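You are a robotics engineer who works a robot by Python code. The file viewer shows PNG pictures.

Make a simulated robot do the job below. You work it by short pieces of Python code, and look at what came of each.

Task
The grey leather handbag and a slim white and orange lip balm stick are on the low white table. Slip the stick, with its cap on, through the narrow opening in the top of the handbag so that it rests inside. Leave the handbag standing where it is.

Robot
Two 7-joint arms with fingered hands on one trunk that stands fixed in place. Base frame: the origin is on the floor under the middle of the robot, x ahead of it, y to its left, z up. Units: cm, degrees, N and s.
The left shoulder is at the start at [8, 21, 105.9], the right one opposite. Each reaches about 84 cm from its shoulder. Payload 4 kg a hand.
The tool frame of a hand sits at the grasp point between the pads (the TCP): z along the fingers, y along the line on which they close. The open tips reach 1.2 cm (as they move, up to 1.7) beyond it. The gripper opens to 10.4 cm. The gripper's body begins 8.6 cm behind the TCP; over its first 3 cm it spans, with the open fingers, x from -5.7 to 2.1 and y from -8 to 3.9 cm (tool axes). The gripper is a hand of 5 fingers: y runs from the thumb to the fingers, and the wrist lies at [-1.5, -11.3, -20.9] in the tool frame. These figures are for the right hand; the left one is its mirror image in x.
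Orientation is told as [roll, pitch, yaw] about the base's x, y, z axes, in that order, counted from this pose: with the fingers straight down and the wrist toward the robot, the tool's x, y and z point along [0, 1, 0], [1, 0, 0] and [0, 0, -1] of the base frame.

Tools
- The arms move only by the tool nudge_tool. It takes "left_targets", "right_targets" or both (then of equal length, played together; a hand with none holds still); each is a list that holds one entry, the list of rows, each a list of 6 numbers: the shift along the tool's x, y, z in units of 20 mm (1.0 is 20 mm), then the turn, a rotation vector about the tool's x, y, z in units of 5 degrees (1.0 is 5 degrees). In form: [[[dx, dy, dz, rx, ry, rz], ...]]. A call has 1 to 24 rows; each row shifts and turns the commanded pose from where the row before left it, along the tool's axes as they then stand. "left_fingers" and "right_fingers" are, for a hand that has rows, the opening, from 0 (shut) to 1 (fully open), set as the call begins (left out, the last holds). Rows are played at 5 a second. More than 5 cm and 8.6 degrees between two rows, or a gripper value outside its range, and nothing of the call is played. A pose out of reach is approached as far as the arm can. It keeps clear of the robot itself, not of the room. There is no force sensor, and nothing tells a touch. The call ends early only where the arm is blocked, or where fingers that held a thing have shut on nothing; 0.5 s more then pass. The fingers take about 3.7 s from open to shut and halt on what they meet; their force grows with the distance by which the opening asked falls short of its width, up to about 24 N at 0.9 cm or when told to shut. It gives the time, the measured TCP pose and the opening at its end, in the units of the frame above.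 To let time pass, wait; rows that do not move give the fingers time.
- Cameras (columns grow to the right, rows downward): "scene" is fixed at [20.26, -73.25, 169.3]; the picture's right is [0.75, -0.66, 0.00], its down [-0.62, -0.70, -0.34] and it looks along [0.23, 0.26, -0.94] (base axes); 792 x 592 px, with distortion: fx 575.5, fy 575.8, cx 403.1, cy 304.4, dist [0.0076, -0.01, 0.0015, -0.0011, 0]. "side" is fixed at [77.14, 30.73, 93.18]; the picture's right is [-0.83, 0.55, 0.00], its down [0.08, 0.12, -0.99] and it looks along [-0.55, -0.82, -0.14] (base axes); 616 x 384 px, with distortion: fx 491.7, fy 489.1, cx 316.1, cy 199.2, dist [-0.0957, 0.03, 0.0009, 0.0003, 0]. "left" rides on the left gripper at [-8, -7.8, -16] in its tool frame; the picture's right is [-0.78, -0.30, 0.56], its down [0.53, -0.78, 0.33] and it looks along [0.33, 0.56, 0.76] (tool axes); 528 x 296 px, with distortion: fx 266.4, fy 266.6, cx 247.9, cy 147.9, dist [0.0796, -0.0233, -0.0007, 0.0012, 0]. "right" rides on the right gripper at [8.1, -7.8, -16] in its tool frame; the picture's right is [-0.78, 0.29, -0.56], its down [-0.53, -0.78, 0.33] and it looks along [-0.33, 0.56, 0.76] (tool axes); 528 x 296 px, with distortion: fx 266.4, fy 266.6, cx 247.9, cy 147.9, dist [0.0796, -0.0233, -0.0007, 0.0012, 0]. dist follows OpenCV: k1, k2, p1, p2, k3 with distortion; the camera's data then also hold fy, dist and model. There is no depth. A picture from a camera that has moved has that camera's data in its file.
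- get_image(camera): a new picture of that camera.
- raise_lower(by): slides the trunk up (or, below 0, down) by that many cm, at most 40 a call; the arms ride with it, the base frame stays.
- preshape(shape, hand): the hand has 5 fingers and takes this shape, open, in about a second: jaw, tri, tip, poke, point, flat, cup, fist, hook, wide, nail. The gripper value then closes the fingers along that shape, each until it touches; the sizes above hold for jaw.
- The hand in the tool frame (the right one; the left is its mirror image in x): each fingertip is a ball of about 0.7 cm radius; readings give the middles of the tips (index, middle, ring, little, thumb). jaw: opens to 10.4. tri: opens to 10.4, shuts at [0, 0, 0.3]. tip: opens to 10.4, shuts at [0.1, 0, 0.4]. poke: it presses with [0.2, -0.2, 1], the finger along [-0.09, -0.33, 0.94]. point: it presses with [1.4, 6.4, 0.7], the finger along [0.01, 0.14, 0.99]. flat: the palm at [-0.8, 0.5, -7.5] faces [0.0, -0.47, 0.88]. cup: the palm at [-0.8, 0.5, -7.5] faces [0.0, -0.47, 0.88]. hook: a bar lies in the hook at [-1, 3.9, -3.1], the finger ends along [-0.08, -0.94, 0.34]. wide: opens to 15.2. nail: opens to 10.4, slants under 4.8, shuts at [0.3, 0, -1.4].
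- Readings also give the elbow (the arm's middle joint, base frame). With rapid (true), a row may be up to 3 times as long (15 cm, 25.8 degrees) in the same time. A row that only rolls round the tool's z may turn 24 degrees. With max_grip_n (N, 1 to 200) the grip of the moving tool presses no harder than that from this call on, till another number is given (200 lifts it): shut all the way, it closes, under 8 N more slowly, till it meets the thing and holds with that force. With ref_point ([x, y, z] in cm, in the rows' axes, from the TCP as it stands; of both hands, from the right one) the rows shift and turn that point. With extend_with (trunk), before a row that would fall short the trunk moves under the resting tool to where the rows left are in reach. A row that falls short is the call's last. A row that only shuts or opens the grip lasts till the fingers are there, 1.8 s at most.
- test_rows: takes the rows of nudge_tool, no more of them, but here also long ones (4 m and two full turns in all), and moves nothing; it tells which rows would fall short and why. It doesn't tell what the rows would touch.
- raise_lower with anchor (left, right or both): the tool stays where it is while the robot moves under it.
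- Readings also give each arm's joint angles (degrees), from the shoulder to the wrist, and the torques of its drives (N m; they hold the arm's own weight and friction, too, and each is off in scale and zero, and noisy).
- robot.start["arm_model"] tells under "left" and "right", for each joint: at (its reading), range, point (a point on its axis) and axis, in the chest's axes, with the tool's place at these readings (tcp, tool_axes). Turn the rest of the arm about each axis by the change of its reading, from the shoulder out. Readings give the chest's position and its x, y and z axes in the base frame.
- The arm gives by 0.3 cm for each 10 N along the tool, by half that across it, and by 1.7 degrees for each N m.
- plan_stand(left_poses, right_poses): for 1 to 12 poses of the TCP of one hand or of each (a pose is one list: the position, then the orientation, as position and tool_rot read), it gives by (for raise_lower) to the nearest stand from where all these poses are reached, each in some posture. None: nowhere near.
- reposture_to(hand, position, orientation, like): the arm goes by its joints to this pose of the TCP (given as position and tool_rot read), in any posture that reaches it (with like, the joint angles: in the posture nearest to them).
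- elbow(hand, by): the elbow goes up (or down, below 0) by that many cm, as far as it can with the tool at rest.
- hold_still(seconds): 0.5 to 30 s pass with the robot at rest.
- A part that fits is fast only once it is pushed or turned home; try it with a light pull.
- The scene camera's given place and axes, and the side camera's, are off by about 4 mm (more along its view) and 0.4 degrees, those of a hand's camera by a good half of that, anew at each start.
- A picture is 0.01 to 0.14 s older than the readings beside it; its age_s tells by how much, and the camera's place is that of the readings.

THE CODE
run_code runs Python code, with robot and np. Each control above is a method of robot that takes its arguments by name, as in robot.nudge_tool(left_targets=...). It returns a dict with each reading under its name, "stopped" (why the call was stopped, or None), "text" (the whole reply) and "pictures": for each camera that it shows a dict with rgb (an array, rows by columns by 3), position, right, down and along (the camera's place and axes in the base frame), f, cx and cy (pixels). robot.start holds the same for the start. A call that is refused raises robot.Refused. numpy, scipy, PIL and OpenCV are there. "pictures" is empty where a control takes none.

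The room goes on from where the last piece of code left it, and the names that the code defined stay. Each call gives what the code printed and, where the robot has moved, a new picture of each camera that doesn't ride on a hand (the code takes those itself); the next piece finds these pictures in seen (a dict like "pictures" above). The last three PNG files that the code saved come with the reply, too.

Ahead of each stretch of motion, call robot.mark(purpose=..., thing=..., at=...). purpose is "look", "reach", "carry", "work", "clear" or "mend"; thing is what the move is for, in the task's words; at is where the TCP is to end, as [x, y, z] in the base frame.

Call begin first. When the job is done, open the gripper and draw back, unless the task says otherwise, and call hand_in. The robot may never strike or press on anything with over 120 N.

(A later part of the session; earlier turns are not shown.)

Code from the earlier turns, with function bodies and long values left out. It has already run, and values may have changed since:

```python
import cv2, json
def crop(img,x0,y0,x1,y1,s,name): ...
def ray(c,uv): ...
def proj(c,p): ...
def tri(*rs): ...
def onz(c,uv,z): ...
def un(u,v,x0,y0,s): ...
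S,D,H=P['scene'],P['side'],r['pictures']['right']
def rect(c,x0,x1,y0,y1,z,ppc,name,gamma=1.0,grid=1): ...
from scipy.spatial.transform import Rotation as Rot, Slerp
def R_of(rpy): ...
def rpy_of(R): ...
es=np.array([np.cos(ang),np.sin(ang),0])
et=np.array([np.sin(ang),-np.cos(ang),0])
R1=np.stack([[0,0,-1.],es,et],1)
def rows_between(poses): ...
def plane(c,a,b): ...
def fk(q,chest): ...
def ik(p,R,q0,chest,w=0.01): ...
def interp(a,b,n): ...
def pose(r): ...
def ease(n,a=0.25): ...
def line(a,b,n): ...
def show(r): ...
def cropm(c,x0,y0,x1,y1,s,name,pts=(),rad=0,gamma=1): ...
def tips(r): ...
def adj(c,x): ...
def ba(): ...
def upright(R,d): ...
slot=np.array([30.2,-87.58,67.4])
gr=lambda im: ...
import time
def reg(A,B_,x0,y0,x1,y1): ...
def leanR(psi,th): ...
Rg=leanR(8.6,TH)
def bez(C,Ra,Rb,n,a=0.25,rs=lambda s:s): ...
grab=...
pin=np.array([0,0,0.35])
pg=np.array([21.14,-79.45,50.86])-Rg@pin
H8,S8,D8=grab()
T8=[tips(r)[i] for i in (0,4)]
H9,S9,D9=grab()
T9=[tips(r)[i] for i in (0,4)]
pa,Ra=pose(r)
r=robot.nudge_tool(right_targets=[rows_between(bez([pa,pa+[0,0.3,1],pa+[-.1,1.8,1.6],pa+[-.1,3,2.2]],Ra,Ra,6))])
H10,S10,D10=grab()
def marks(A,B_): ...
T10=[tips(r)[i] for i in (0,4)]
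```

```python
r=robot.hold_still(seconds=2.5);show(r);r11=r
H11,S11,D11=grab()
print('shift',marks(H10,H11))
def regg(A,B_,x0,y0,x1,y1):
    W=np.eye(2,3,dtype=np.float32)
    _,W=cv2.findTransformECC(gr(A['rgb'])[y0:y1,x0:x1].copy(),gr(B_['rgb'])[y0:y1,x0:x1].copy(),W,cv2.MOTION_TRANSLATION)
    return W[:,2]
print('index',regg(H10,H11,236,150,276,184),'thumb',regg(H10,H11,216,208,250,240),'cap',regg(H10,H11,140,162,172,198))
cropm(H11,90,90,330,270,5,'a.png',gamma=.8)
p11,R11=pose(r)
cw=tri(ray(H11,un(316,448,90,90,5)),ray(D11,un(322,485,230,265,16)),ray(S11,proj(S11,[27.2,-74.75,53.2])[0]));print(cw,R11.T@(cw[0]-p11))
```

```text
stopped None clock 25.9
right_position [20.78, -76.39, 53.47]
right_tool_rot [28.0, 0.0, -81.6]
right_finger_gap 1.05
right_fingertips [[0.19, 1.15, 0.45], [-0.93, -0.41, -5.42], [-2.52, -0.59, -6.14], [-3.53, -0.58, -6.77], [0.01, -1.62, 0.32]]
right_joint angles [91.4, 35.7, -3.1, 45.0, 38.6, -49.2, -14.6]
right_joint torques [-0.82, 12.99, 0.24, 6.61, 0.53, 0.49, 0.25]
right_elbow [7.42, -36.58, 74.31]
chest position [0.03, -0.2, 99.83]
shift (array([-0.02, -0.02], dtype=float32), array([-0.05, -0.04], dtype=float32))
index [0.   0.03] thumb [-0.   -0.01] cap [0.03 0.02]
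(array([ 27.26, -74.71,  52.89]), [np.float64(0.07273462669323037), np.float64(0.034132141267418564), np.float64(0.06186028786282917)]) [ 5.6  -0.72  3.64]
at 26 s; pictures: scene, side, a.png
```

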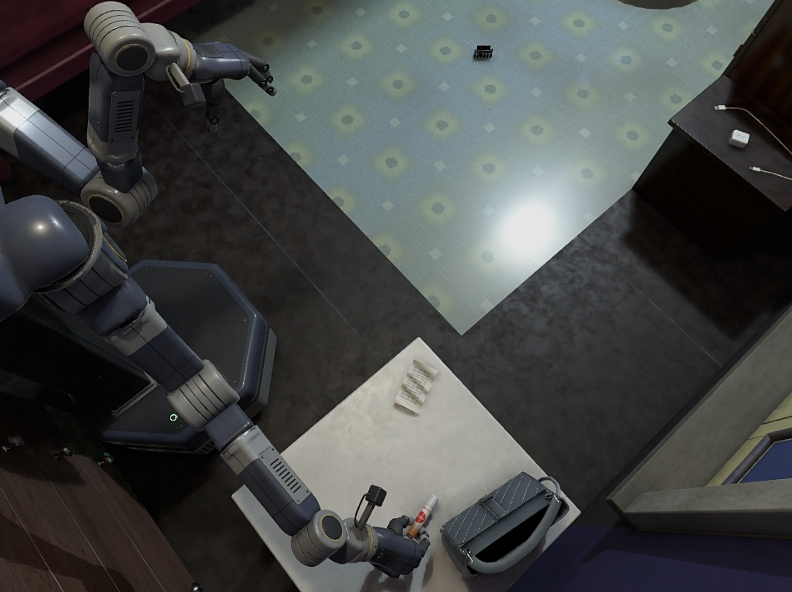

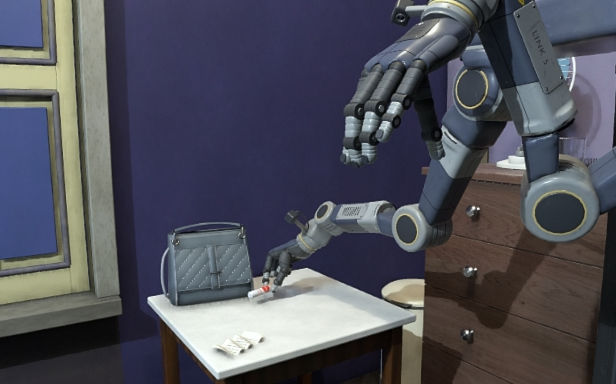

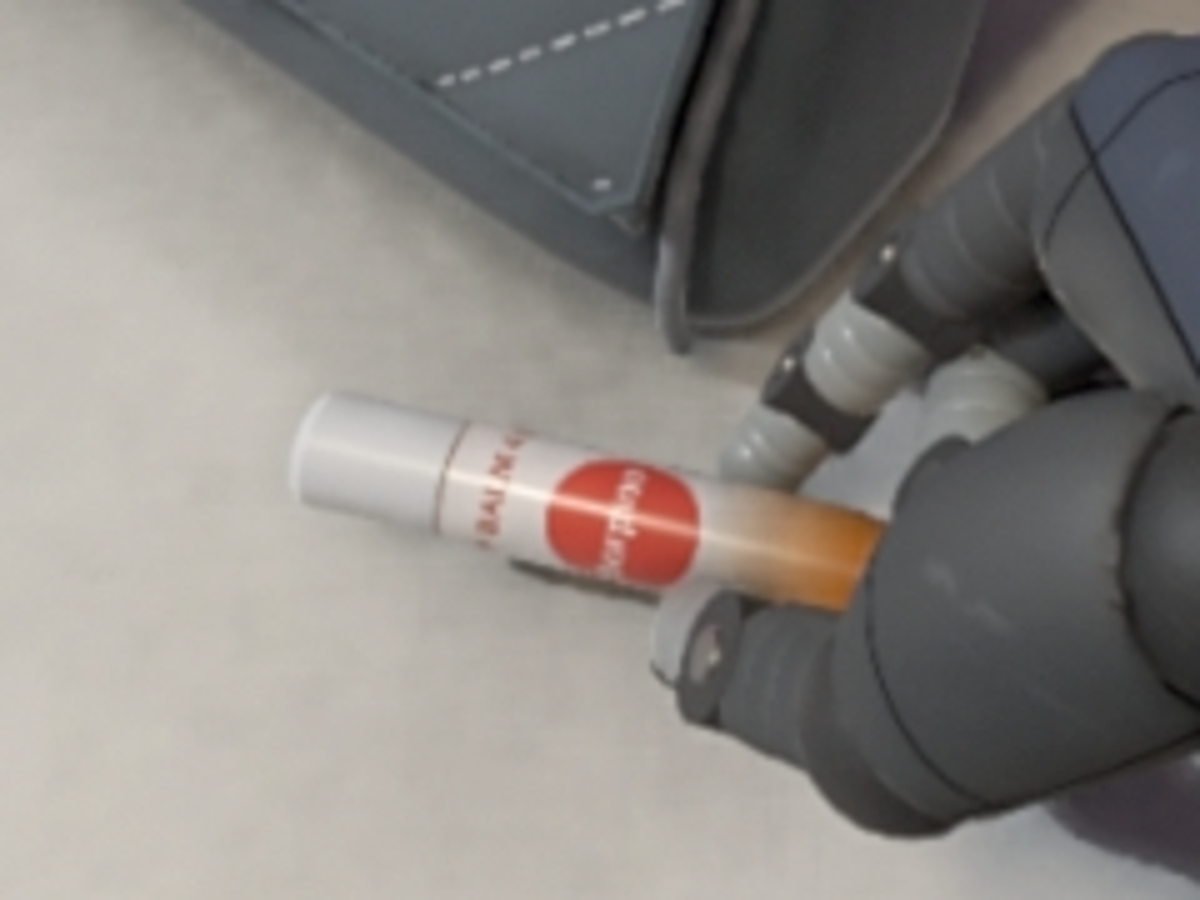

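```python
cap_t=np.array([5.65,-0.72,3.55]);mid_t=np.array([0.08,-0.2,0.38])
d_t=(cap_t-mid_t)/np.linalg.norm(cap_t-mid_t)
Ri=Rot.from_euler('z',-15,degrees=True).as_matrix()@upright(R1,d_t)
pov=slot+[0,0,2.3]-Ri@cap_t;print(pov,rpy_of(Ri),Ri.T)
pa,Ra=pose(r)
path=bez([pa,pa+[1,1,12],pov+[-3,11,2],pov],Ra,Ri,24,0.2)
cl=[]
for p,R in path:
    for q_ in (cap_t,[0.5,3.8,-3.8],[.3,2.8,-1.2]):
        w=p+R@np.array(q_);tt=-(w-slot)@et   # distance in front of the opening's middle
        front=np.interp(w[2],[50,55,64.5,67.4],[7,7,3.6,1.8])
        cl.append(max(tt-front,w[2]-67.4))
print('least clearance',min(cl))
t=robot.test_rows(right_targets=[rows_between(path)])['text'];print(t)
if 'every row is in reach' in t and min(cl)>1.2:
    robot.mark(purpose='carry',thing='lip balm stick',at=[float(x) for x in pov])
    r=robot.nudge_tool(right_targets=[rows_between(path)]);show(r);r12=r
    H12,S12,D12=grab();p12,R12=pose(r)
    try: print('shift',marks(H11,H12))
    except Exception as e: print(e)
    cropm(H12,0,0,400,296,3,'a.png',[p12+R12@cap_t,slot],gamma=.8)
    cropm(D12,160,180,260,260,11,'b.png',[p12+R12@cap_t,slot],gamma=.8)
    cropm(S12,455,500,565,592,10,'c.png',[p12+R12@cap_t,p12+R12@(mid_t-2.05*d_t),slot],gamma=.7)
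```

```text
[ 30.49 -87.4   76.4 ] [-60.35  -4.64 -26.03] [[ 0.28  0.41 -0.87]
 [ 0.9  -0.44  0.08]
 [-0.35 -0.8  -0.49]]
least clearance -0.8686277088104557
every row is in reach
right fingertips at the last pose, as now bent (base frame): [[31.5, -88.4, 76.2], [31.7, -83.5, 79.8], [31.4, -83.5, 81.6], [31.3, -83.5, 82.8], [29.0, -87.1, 76.2]]
at 26 s; pictures: scene, side
```

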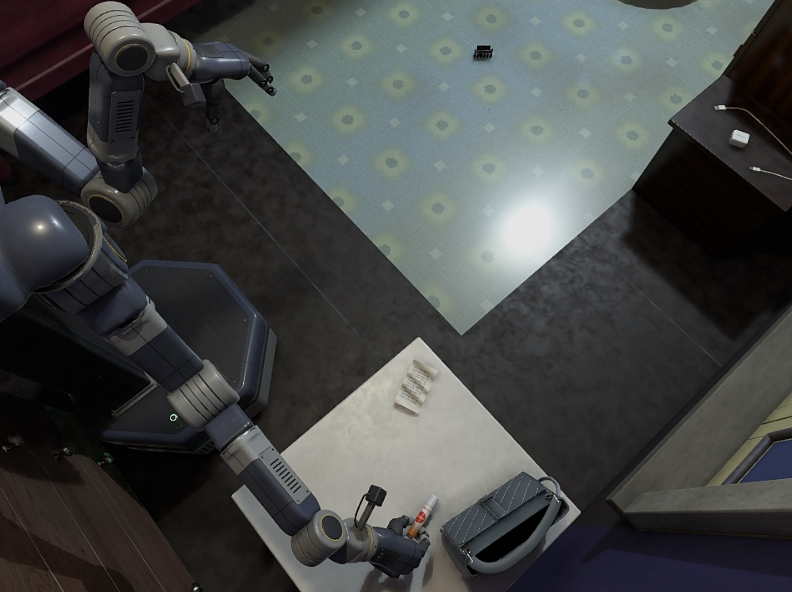

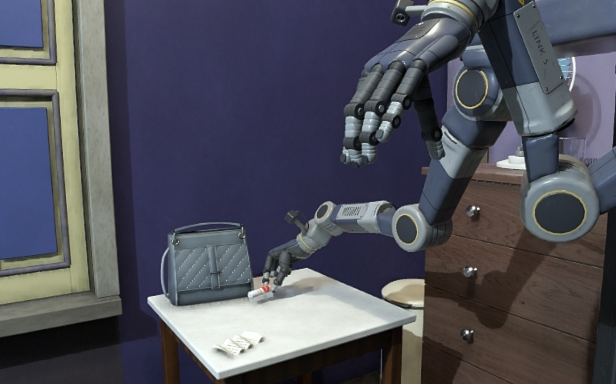

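```python
path=bez([pa,pa+[0,3,12],pov+[-3,12,2],pov],Ra,Ri,24,0.2)
cl=[]
for p,R in path:
    c_=[]
    for q_ in (cap_t,[1.3,3.5,-3.8],[.9,2.6,-1.2],[2.3,3.9,-8.6]):
        w=p+R@np.array(q_);tt=-(w-slot)@et
        front=np.interp(w[2],[50,55,64.5,67.4],[7,7,3.6,1.8])
        c_.append(max(tt-front,w[2]-67.4,36.1-w@es))
    cl.append(min(c_))
print('clearance',np.round(cl,1))
t=robot.test_rows(right_targets=[rows_between(path)])['text'];print(t)
if 'every row is in reach' in t and min(cl)>1.0:
    robot.mark(purpose='carry',thing='lip balm stick',at=[float(x) for x in pov])
    r=robot.nudge_tool(right_targets=[rows_between(path)]);show(r);r12=r
    H12,S12,D12=grab();p12,R12=pose(r)
    try: print('shift',marks(H11,H12))
    except Exception as e: print(e)
    cropm(H12,0,0,400,296,3,'a.png',[p12+R12@cap_t,slot],gamma=.8)
    cropm(D12,160,180,260,260,11,'b.png',[p12+R12@cap_t,slot],gamma=.8)
    cropm(S12,455,500,565,592,10,'c.png',[p12+R12@cap_t,p12+R12@(mid_t-2.05*d_t),slot],gamma=.7)
```

```text
clearance [1.6 1.6 1.5 1.5 2.1 3.2 4.3 5.2 6.4 7.6 7.8 7.7 7.6 7.3 6.9 7.6 7.7 6.4
 4.9 3.3 2.5 2.5 2.4 2.3 2.3]
every row is in reach
right fingertips at the last pose, as now bent (base frame): [[31.5, -88.4, 76.2], [31.8, -83.5, 79.9], [31.4, -83.5, 81.6], [31.3, -83.5, 82.8], [29.0, -87.1, 76.2]]
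stopped None clock 31.0
right_position [30.57, -87.65, 76.49]
right_tool_rot [-60.5, -4.5, -26.1]
right_finger_gap 1.23
right_fingertips [[0.19, 1.15, 0.45], [-0.93, -0.41, -5.42], [-2.52, -0.59, -6.14], [-3.53, -0.58, -6.77], [0.12, -1.61, 0.33]]
right_joint angles [81.7, 50.1, -30.5, 57.3, -5.6, -36.6, -37.1]
right_joint torques [-0.99, 15.49, 1.62, 6.17, -0.46, 0.98, 0.36]
right_elbow [10.08, -43.01, 79.39]
chest position [0.07, -0.22, 99.89]
shift (array([-0.06, -1.12], dtype=float32), array([ 0.41, -0.43], dtype=float32))
at 31 s; pictures: scene, side, a.png, b.png, c.png
```

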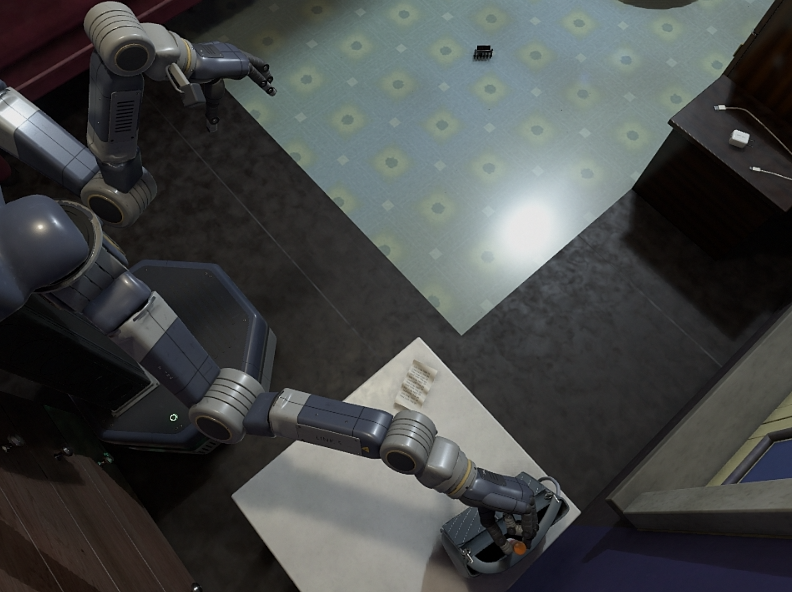

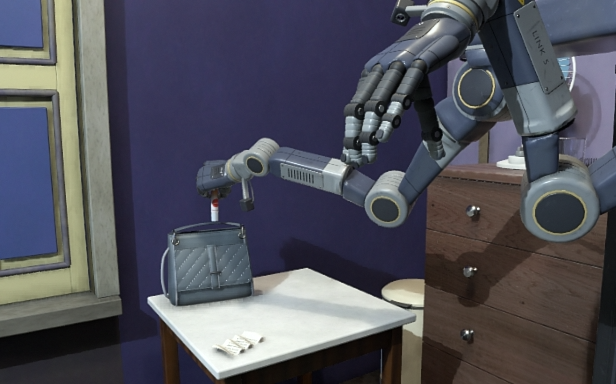

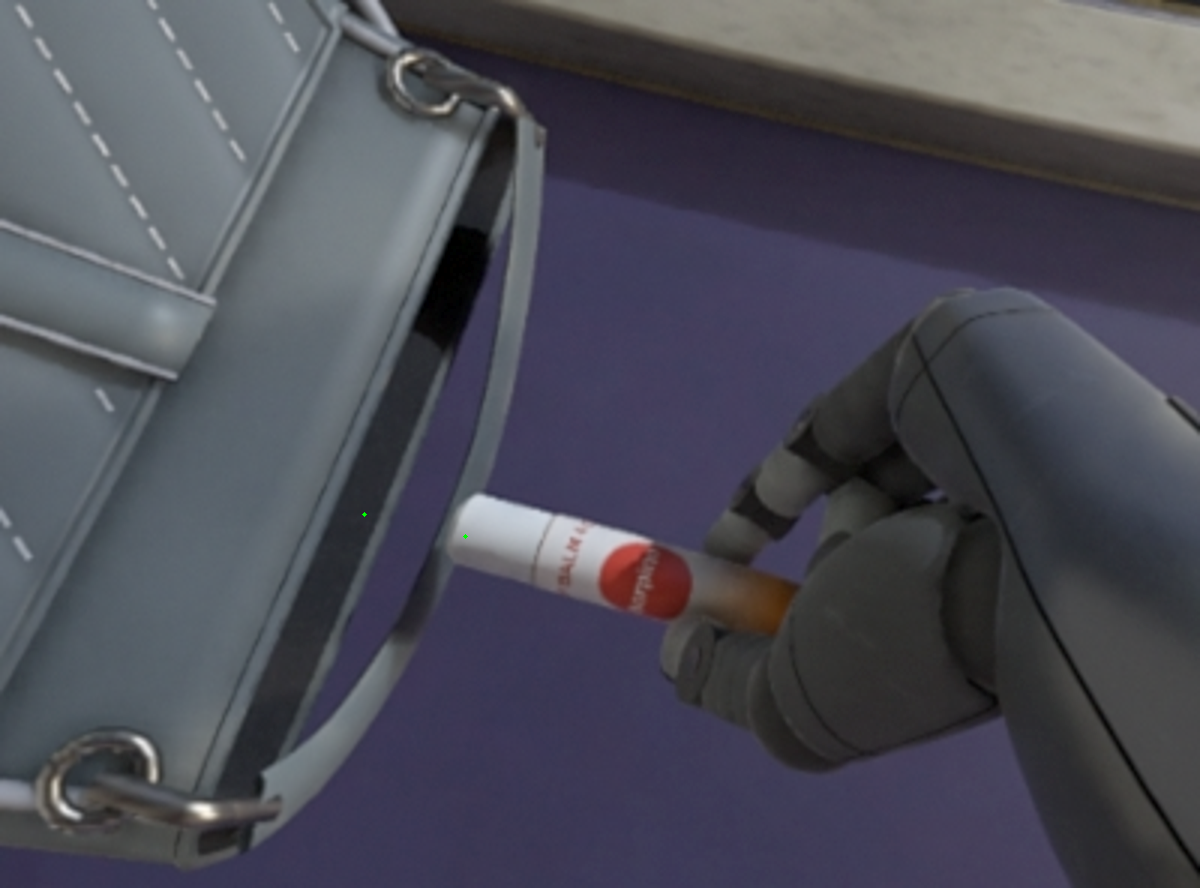

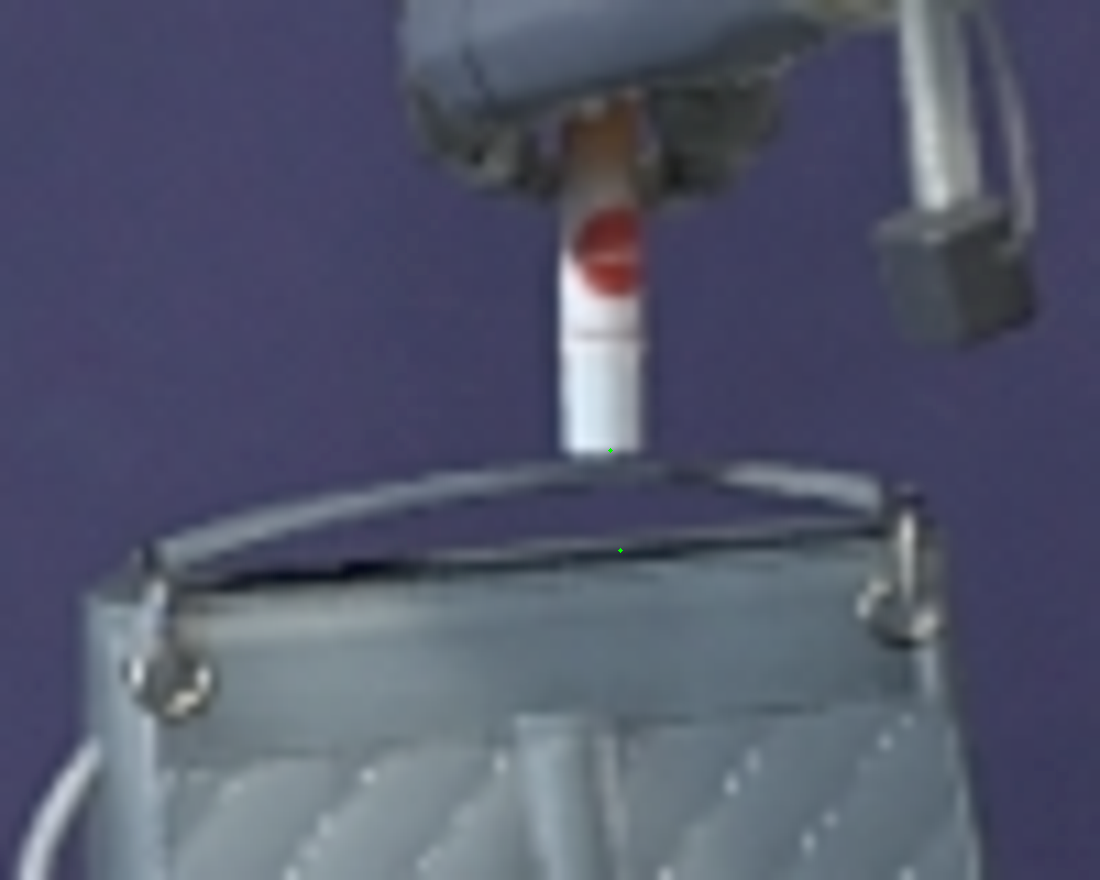

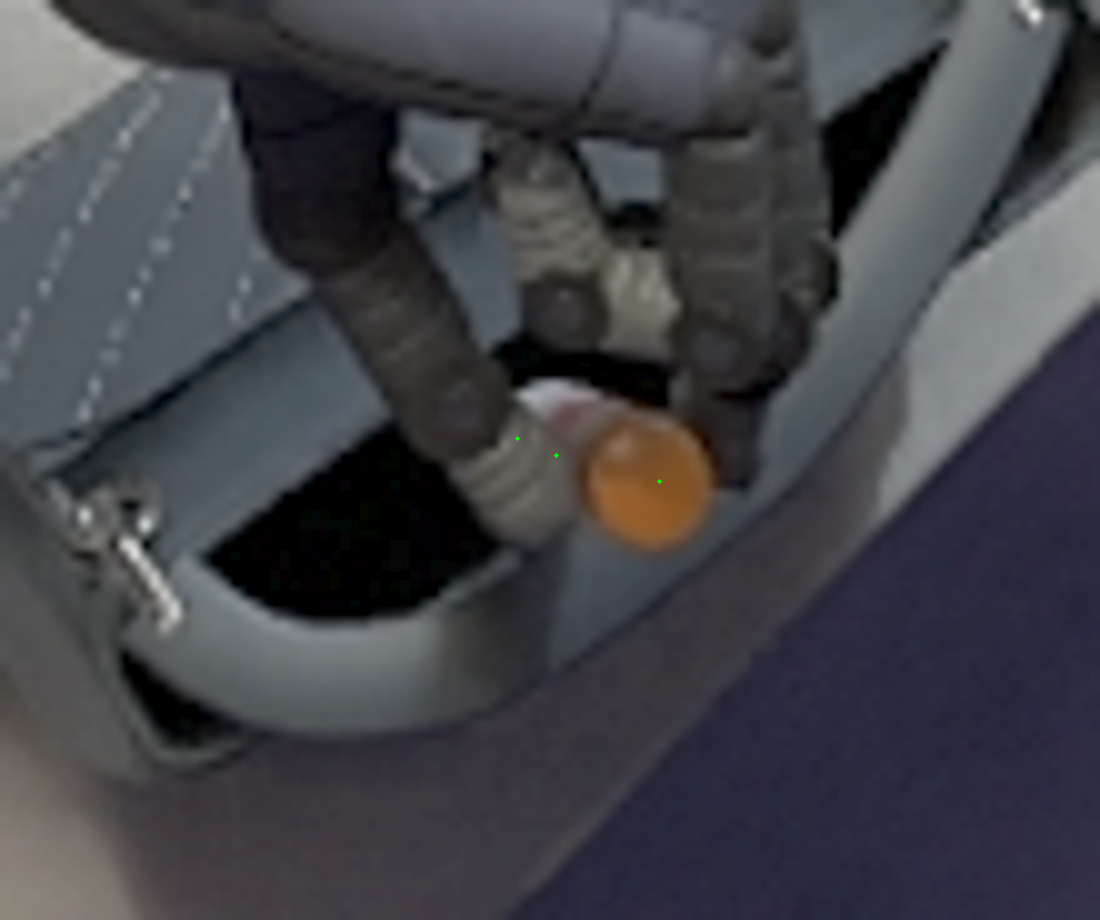

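```python
us=lambda u,v:un(u,v,455,500,10);uh=lambda u,v:un(u,v,0,0,3)
capw,e=tri(ray(S12,us(556,438)),ray(H12,uh(466,531)),ray(D12,un(602,453,160,180,11)));print('cap',capw,np.round(e,2))
topw=onz(S12,us(650,483),capw[2]+8.5);print('top',topw)
edges={}
for n,sa,sb,hs in [('front',us(205,555),us(940,42),[uh(238,738),uh(330,515),uh(414,325)]),('rear',us(450,587),us(690,422),[uh(292,725),uh(380,510),uh(445,350)])]:
    nn,o=plane(S12,sa,sb);E=[]
    for uv in hs:
        oo,d=ray(H12,uv);w=oo+d*((o-oo)@nn)/(d@nn);E.append(w);print(n,w,'s %.2f t %.2f'%((w-slot)@es,(w-slot)@et))
    edges[n]=np.array(E)
for n,w in (('cap',capw),('top',topw)): print(n,'s %.2f t %.2f'%((w-slot)@es,(w-slot)@et))
```

```text
cap [ 30.45 -87.69  69.79] [0.04 0.07 0.08]
top [ 30.18 -87.76  78.29]
front [ 25.39 -85.52  67.4 ] s -5.09 t -1.21
front [ 30.08 -86.31  67.29] s -0.34 t -1.23
front [ 34.9  -87.09  67.38] s 4.54 t -1.28
rear [ 25.1  -88.    67.18] s -4.95 t 1.28
rear [ 30.32 -88.93  67.12] s 0.35 t 1.31
rear [ 34.92 -89.74  67.1 ] s 5.02 t 1.33
cap s 0.26 t 0.07
top s 0.01 t 0.18
at 31 s; pictures: none, as the robot has not moved
```

```python
pin_=p12+np.array([0,0,-6.8])-0.08*et-0.3*es
robot.mark(purpose='carry',thing='lip balm stick',at=[float(x) for x in pin_])
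r=robot.nudge_tool(right_targets=[rows_between(line((p12,R12),(pin_,R12),11))]);show(r);r13=r
H13,S13,D13=grab();p13,R13=pose(r)
try: print('shift',reg(H12['rgb'],H13['rgb'],194,176,236,210))
except Exception as e: print(e)
cropm(H13,0,0,400,296,3,'a.png',gamma=.8)
cropm(D13,160,180,260,260,11,'b.png',gamma=.8)
cropm(S13,455,500,565,592,10,'c.png',[slot],gamma=.7)
```

```text
stopped None clock 33.7
right_position [30.31, -87.39, 69.69]
right_tool_rot [-60.4, -4.6, -26.3]
right_finger_gap 1.23
right_fingertips [[0.19, 1.15, 0.45], [-0.93, -0.41, -5.42], [-2.52, -0.59, -6.14], [-3.53, -0.58, -6.77], [0.12, -1.61, 0.33]]
right_joint angles [80.9, 45.9, -30.9, 50.3, -13.6, -26.9, -29.5]
right_joint torques [-0.66, 14.92, 1.27, 6.74, -0.28, 0.91, 0.27]
right_elbow [10.05, -41.43, 77.76]
chest position [0.07, -0.21, 99.88]
shift [7.67 2.52]
at 34 s; pictures: scene, side, a.png, b.png, c.png
```

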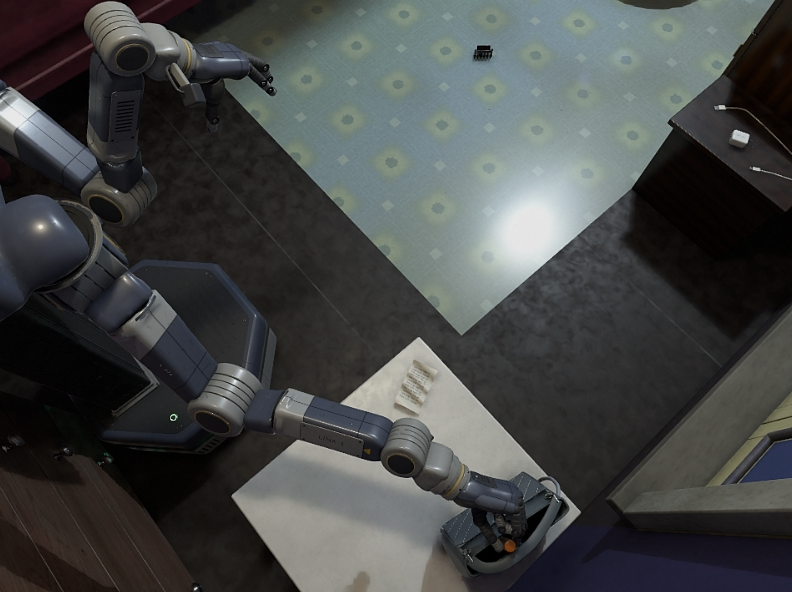

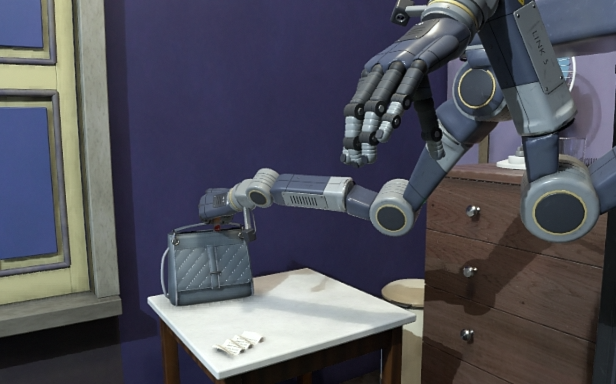

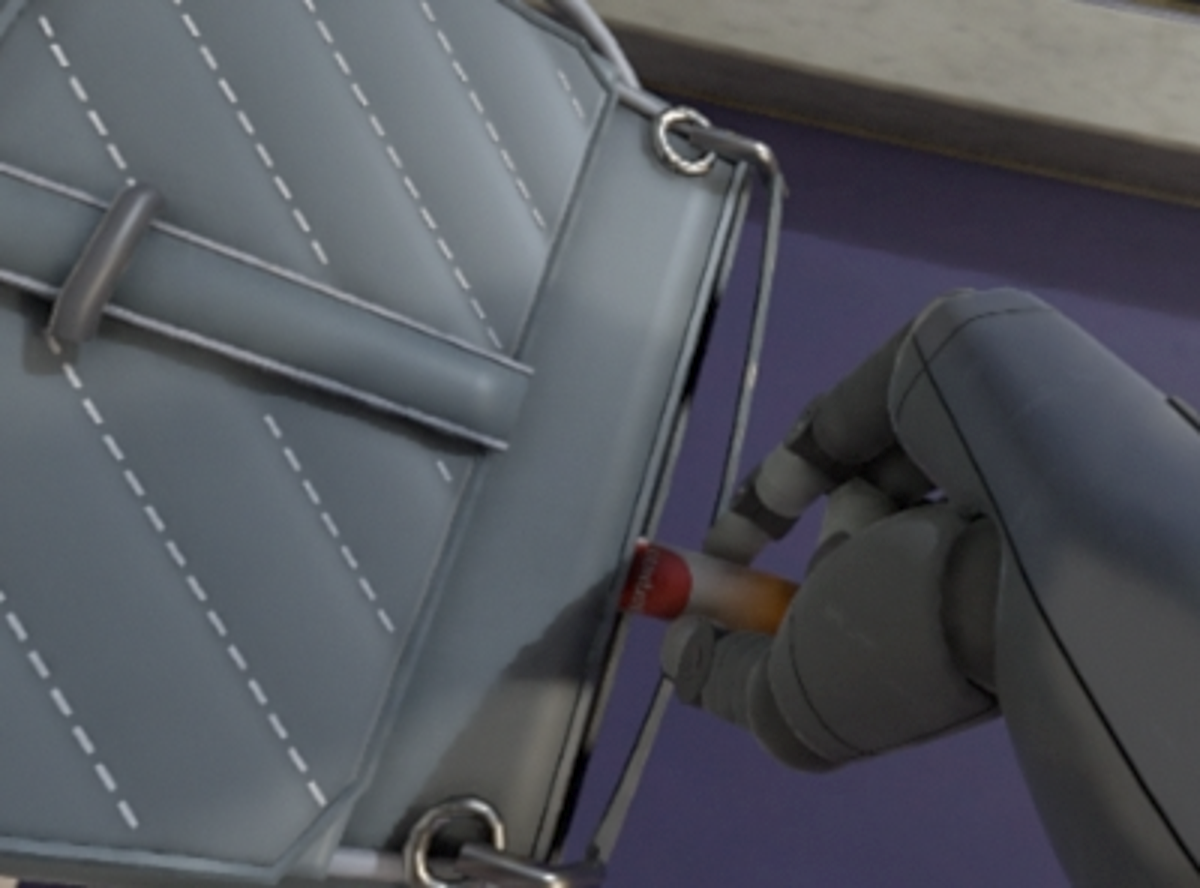

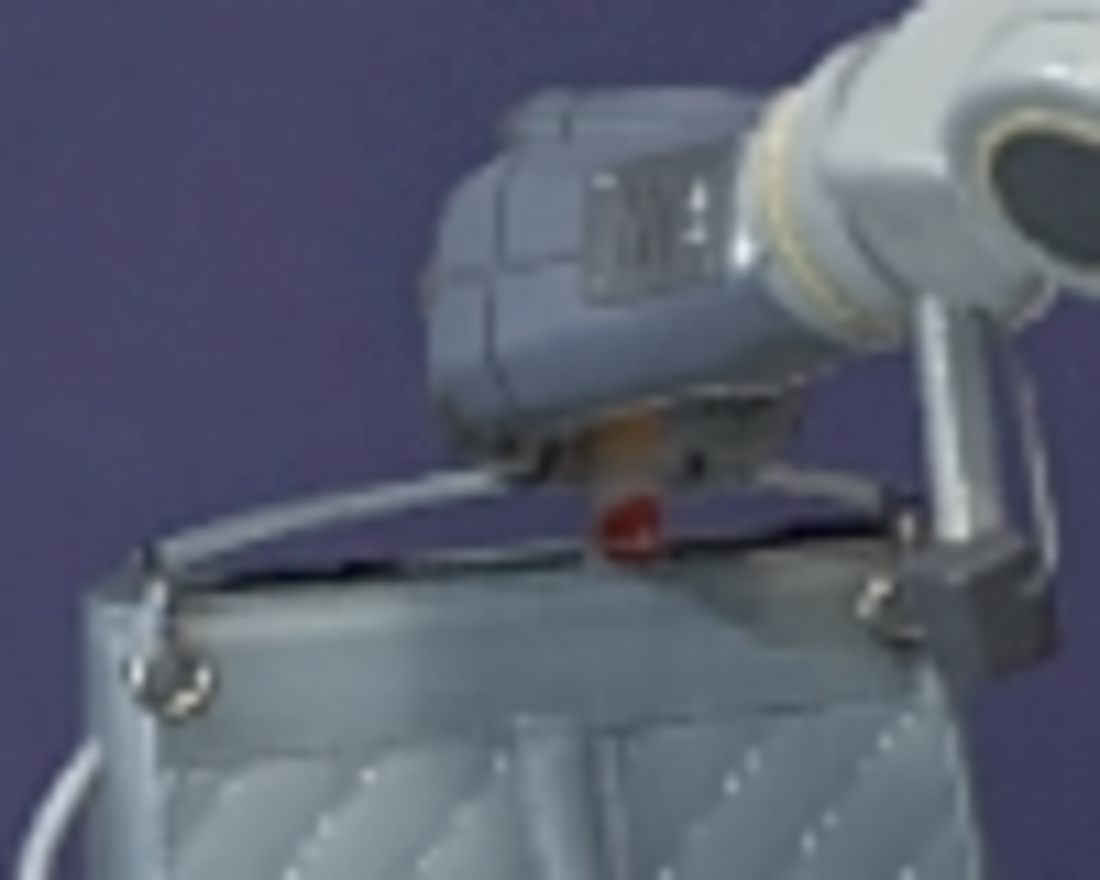

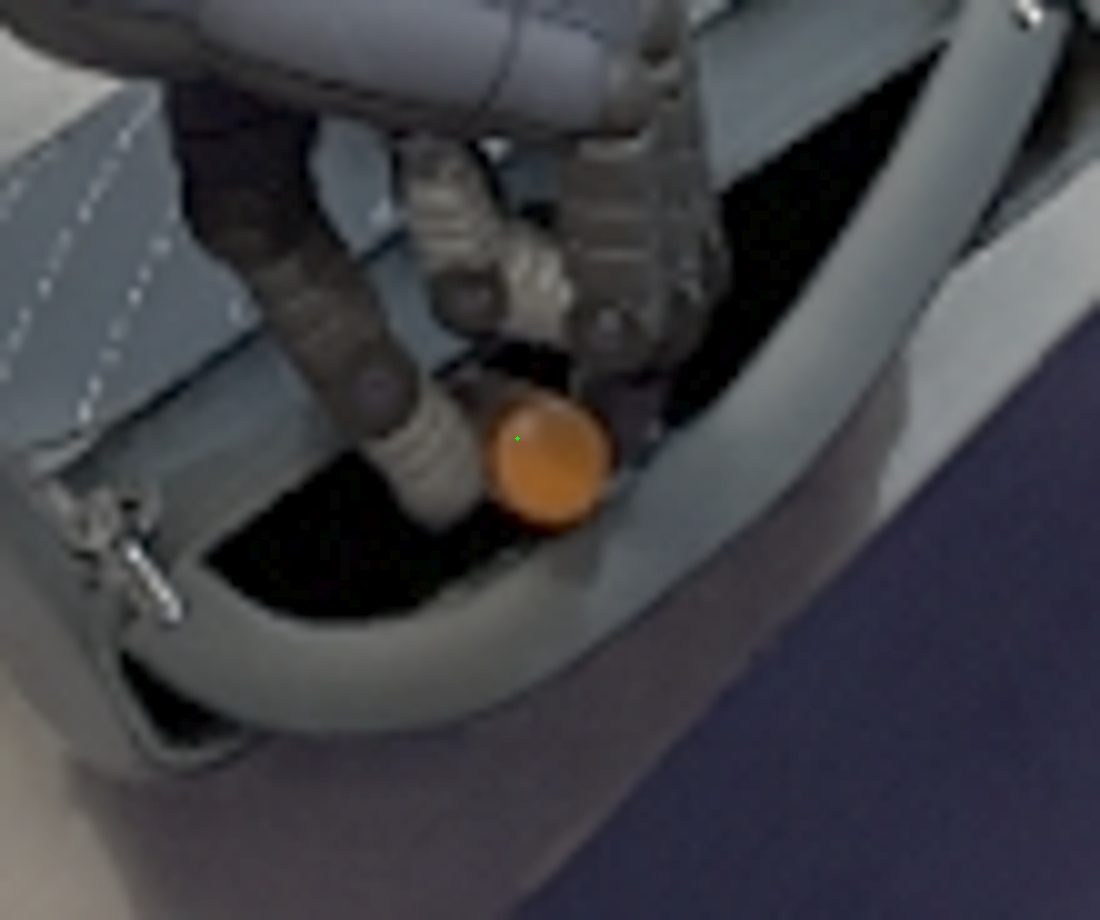

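```python
pout=p13+np.array([-2,13,10.])
robot.mark(purpose='clear',thing='lip balm stick',at=[float(x) for x in p13])
r=robot.nudge_tool(right_targets=[[[0,0,0,0,0,0]]],right_fingers=0.29);show(r)
H14,S14,D14=grab()
cropm(H14,0,0,400,296,3,'a.png',gamma=.8)
cropm(S14,455,500,565,592,10,'c.png',gamma=.5)
```

```text
stopped None clock 35.4
right_position [30.32, -87.38, 69.74]
right_tool_rot [-60.4, -4.6, -26.3]
right_finger_gap 2.78
right_fingertips [[0.0, 2.29, 0.36], [-0.84, -0.22, -4.76], [-2.49, -0.71, -5.55], [-3.64, -0.8, -6.21], [0.05, -2.34, 0.31]]
right_joint angles [80.9, 45.9, -30.9, 50.3, -13.6, -26.9, -29.5]
right_joint torques [-0.75, 14.18, 1.23, 6.1, -0.31, 0.76, 0.33]
right_elbow [10.05, -41.43, 77.76]
chest position [0.07, -0.2, 99.88]
at 36 s; pictures: scene, side, a.png, c.png
```

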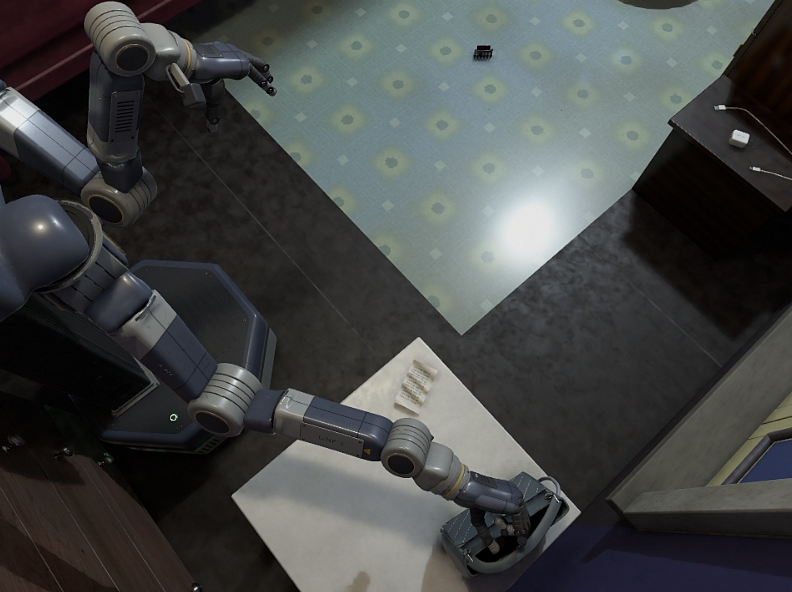

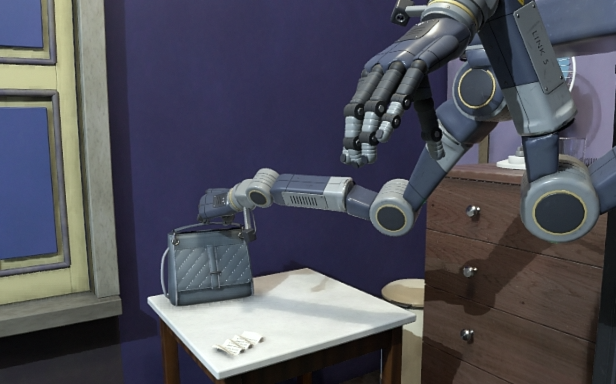

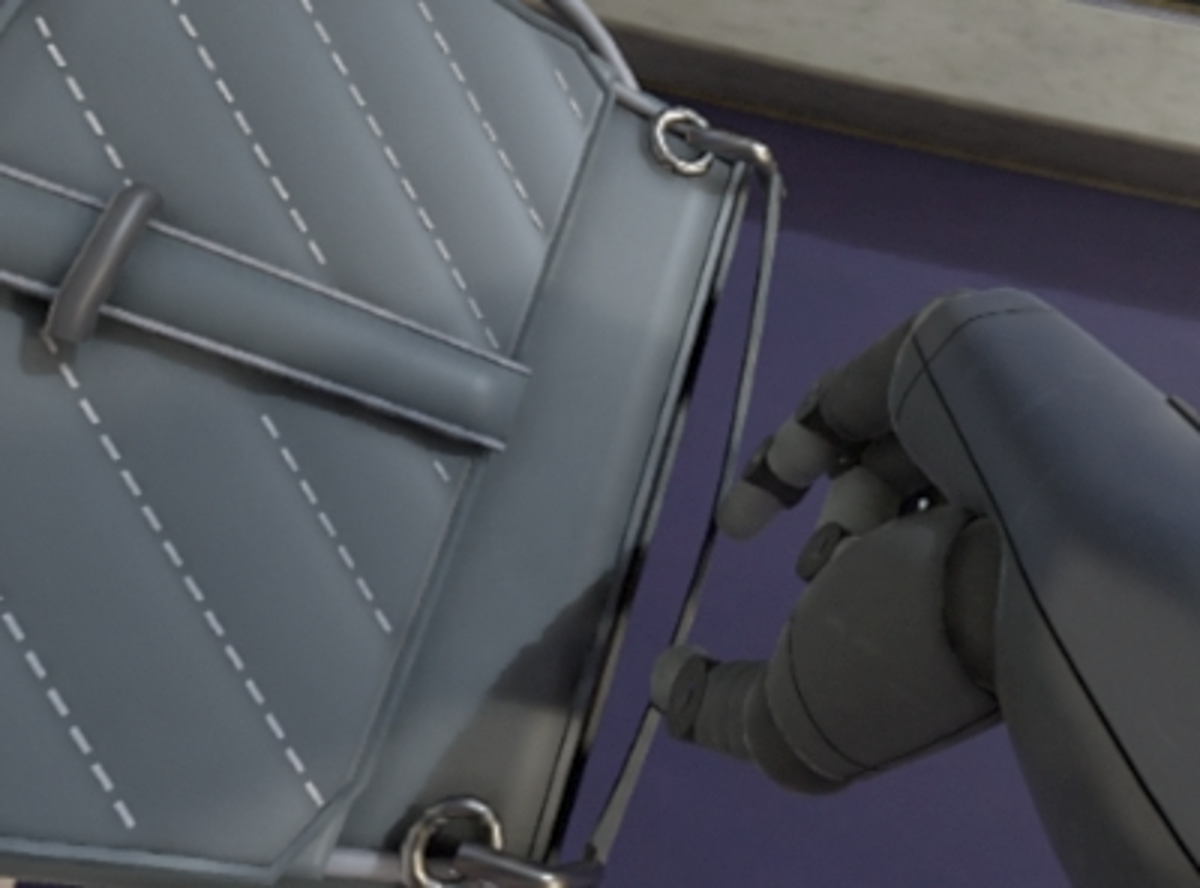

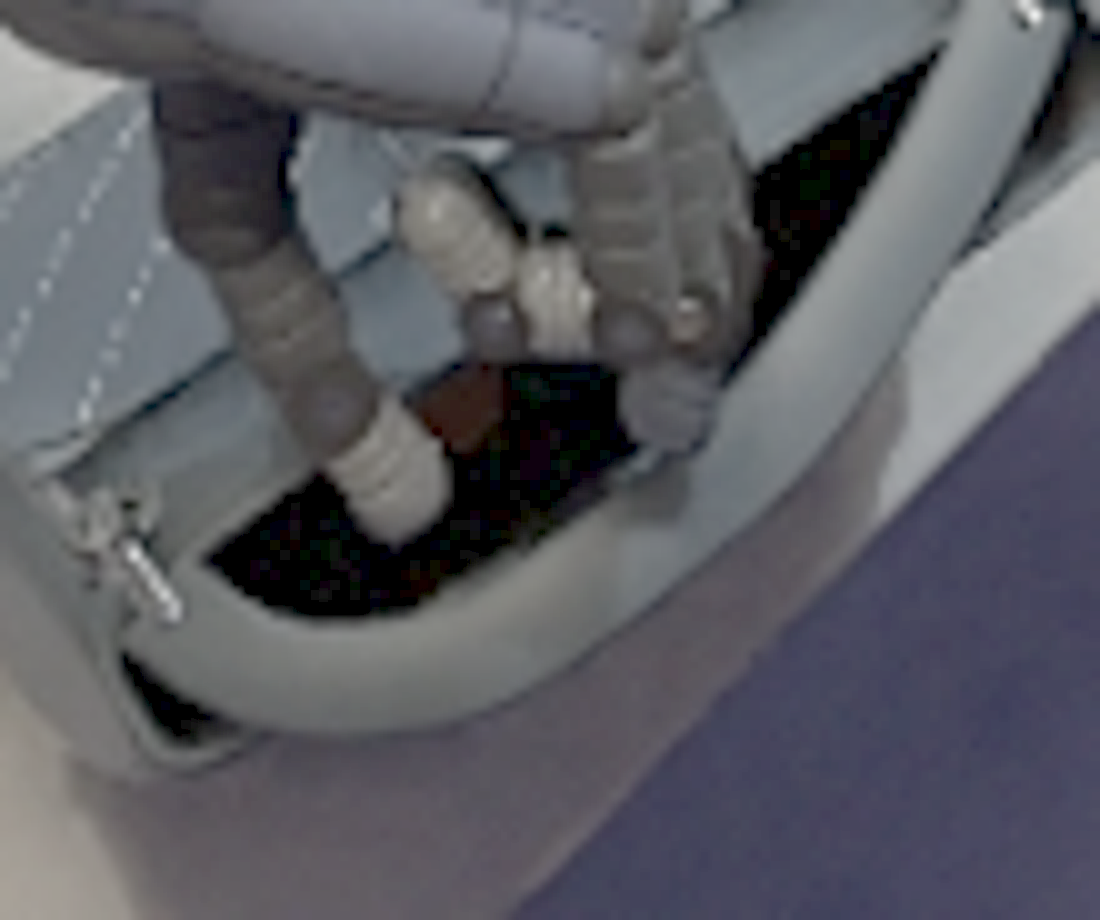

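```python
pa,Ra=pose(r);pout=pa+np.array([-3,15,11.])
robot.mark(purpose='clear',thing='handbag',at=[float(x) for x in pout])
r=robot.nudge_tool(right_targets=[rows_between(bez([pa,pa+[-.3,2.5,5],pout-[-1,5,2],pout],Ra,Ra,10))],right_fingers=0.55);show(r)
H15,S15,D15=grab()
print('bag shift px',cv2.phaseCorrelate(gr(S['rgb'])[490:585,470:575],gr(S15['rgb'])[490:585,470:575]),cv2.phaseCorrelate(gr(D['rgb'])[218:310,155:255],gr(D15['rgb'])[218:310,155:255]))
cropm(S15,420,450,600,592,6,'a.png',gamma=.5)
cropm(D15,130,160,440,384,4,'b.png')
```

```text
stopped None clock 38.2
right_position [27.16, -72.53, 80.64]
right_tool_rot [-60.4, -4.6, -26.3]
right_finger_gap 5.79
right_fingertips [[-0.05, 3.59, 0.45], [-0.84, -0.22, -4.76], [-2.49, -0.71, -5.55], [-3.71, -0.88, -6.15], [-0.03, -3.72, 0.33]]
right_joint angles [89.9, 29.8, -35.2, 100.9, -9.3, -60.1, -41.6]
right_joint torques [-0.89, 10.15, 1.18, 5.36, -0.44, 0.95, 0.37]
right_elbow [6.76, -34.58, 73.17]
chest position [0.05, -0.17, 99.84]
bag shift px ((-0.012218921599675525, -0.02044023783511051), 1.0003149695234534) ((0.023987827337961676, -0.029040007921921074), 0.9693554168939591)
at 38 s; pictures: scene, side, a.png, b.png
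```

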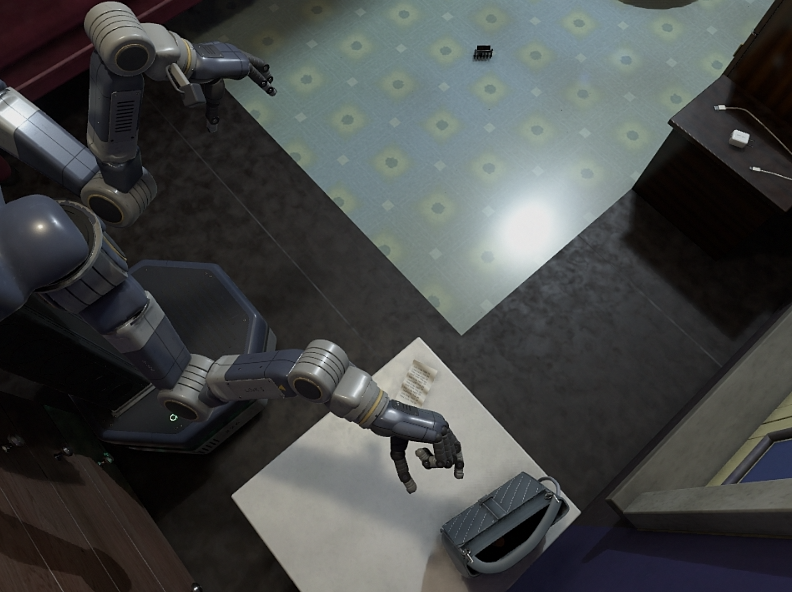

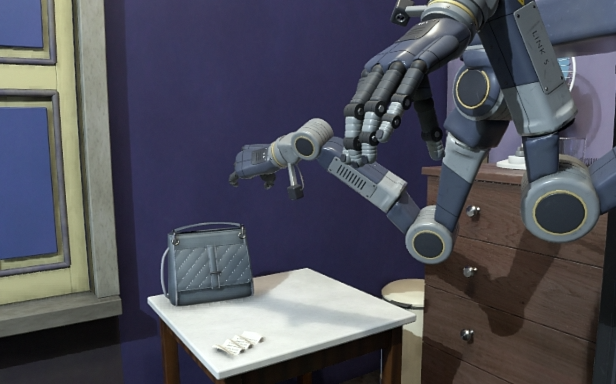

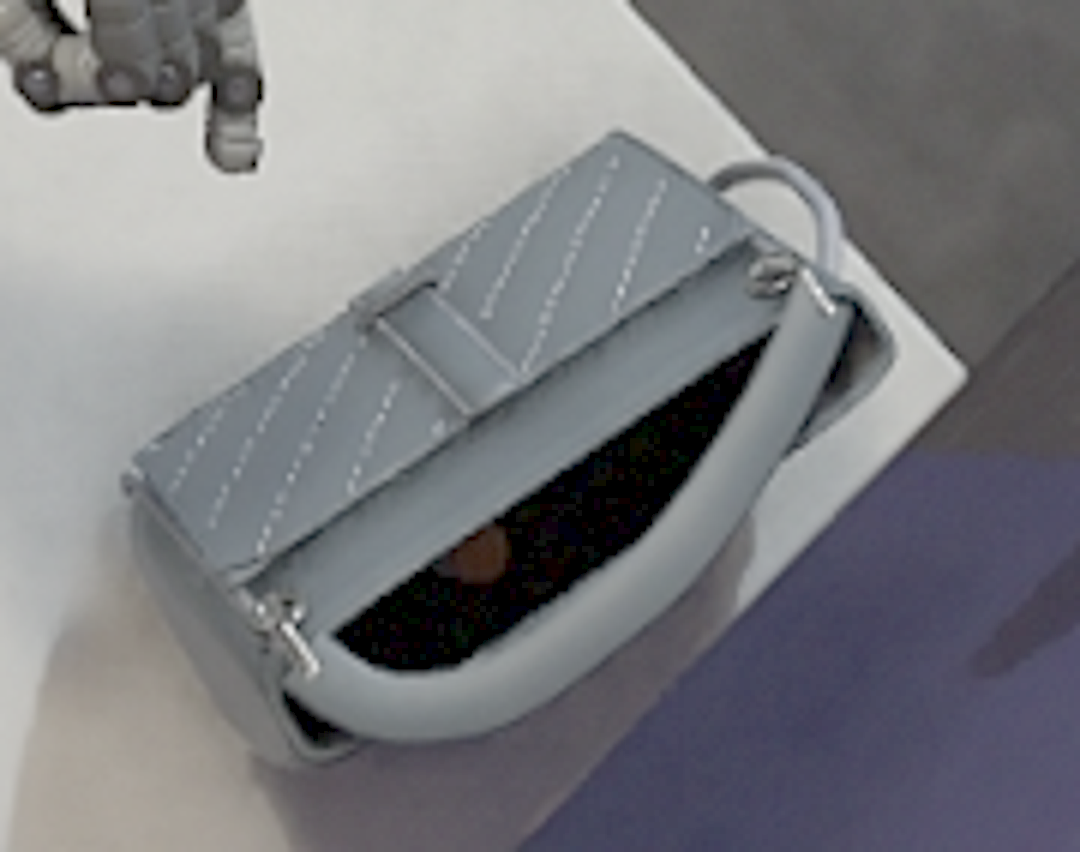

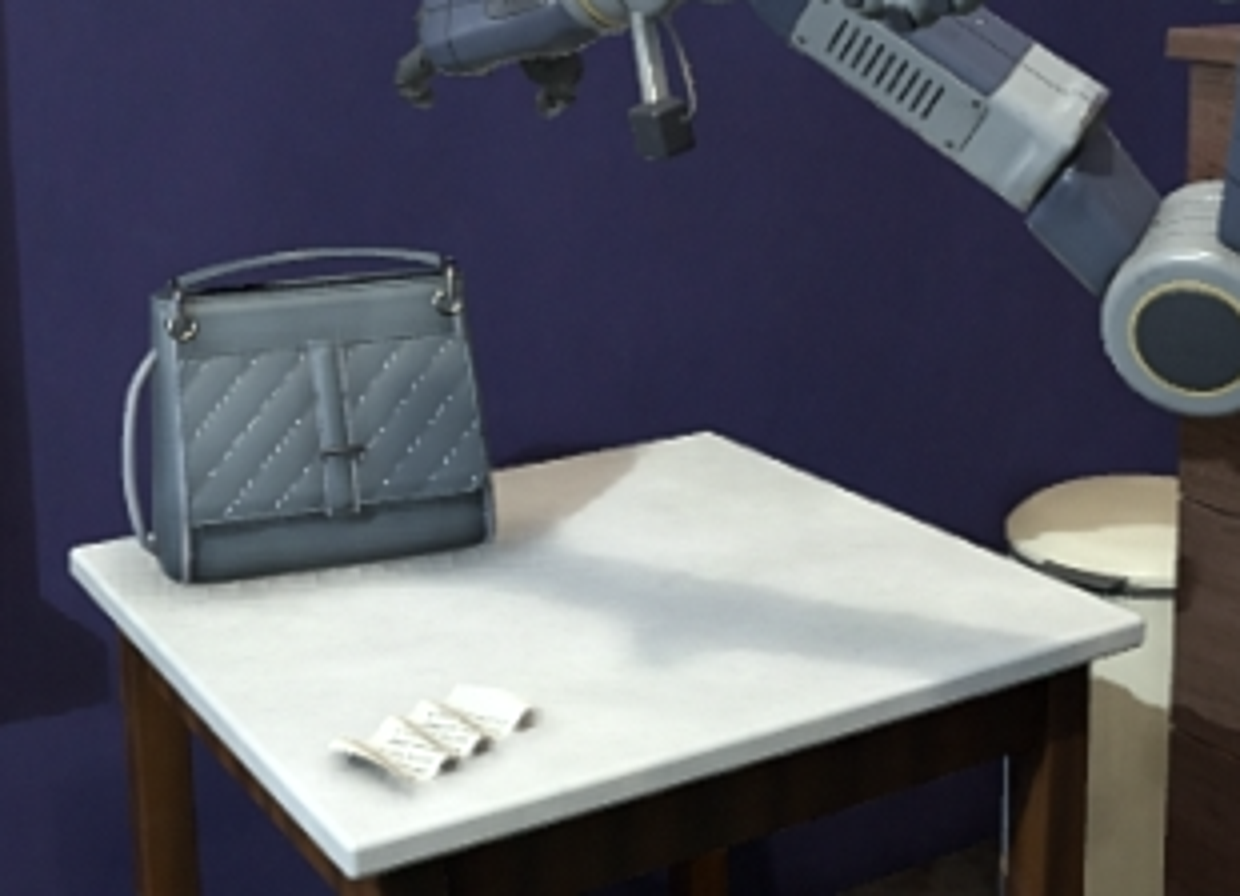

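```python
time.sleep(1)
_,S16,_=grab()
for c in (S14,S15,S16):
    im=c['rgb'][535:549,495:507].astype(float);w=np.clip(im[...,0]-im[...,2]-8,0,None)*(im[...,2]<14)
    yy,xx=np.mgrid[535:549,495:507];uv=((w*xx).sum()/w.sum(),(w*yy).sum()/w.sum());print(np.round(uv,2))
xy=(capw+p13-p12)
print('top of stick if it fell straight:',tri(ray(S16,un(480,553,420,450,6)),(xy,np.array([0,0,1.]))))
```

```text
[500.25 542.5 ]
[500.21 542.25]
[500.26 542.23]
top of stick if it fell straight: (array([ 30.14, -87.46,  61.32]), [np.float64(0.0539458907780235), np.float64(0.053945890778043674)])
at 38 s; pictures: none, as the robot has not moved
```

Request:
hand_in()

```text
Handed in.
```

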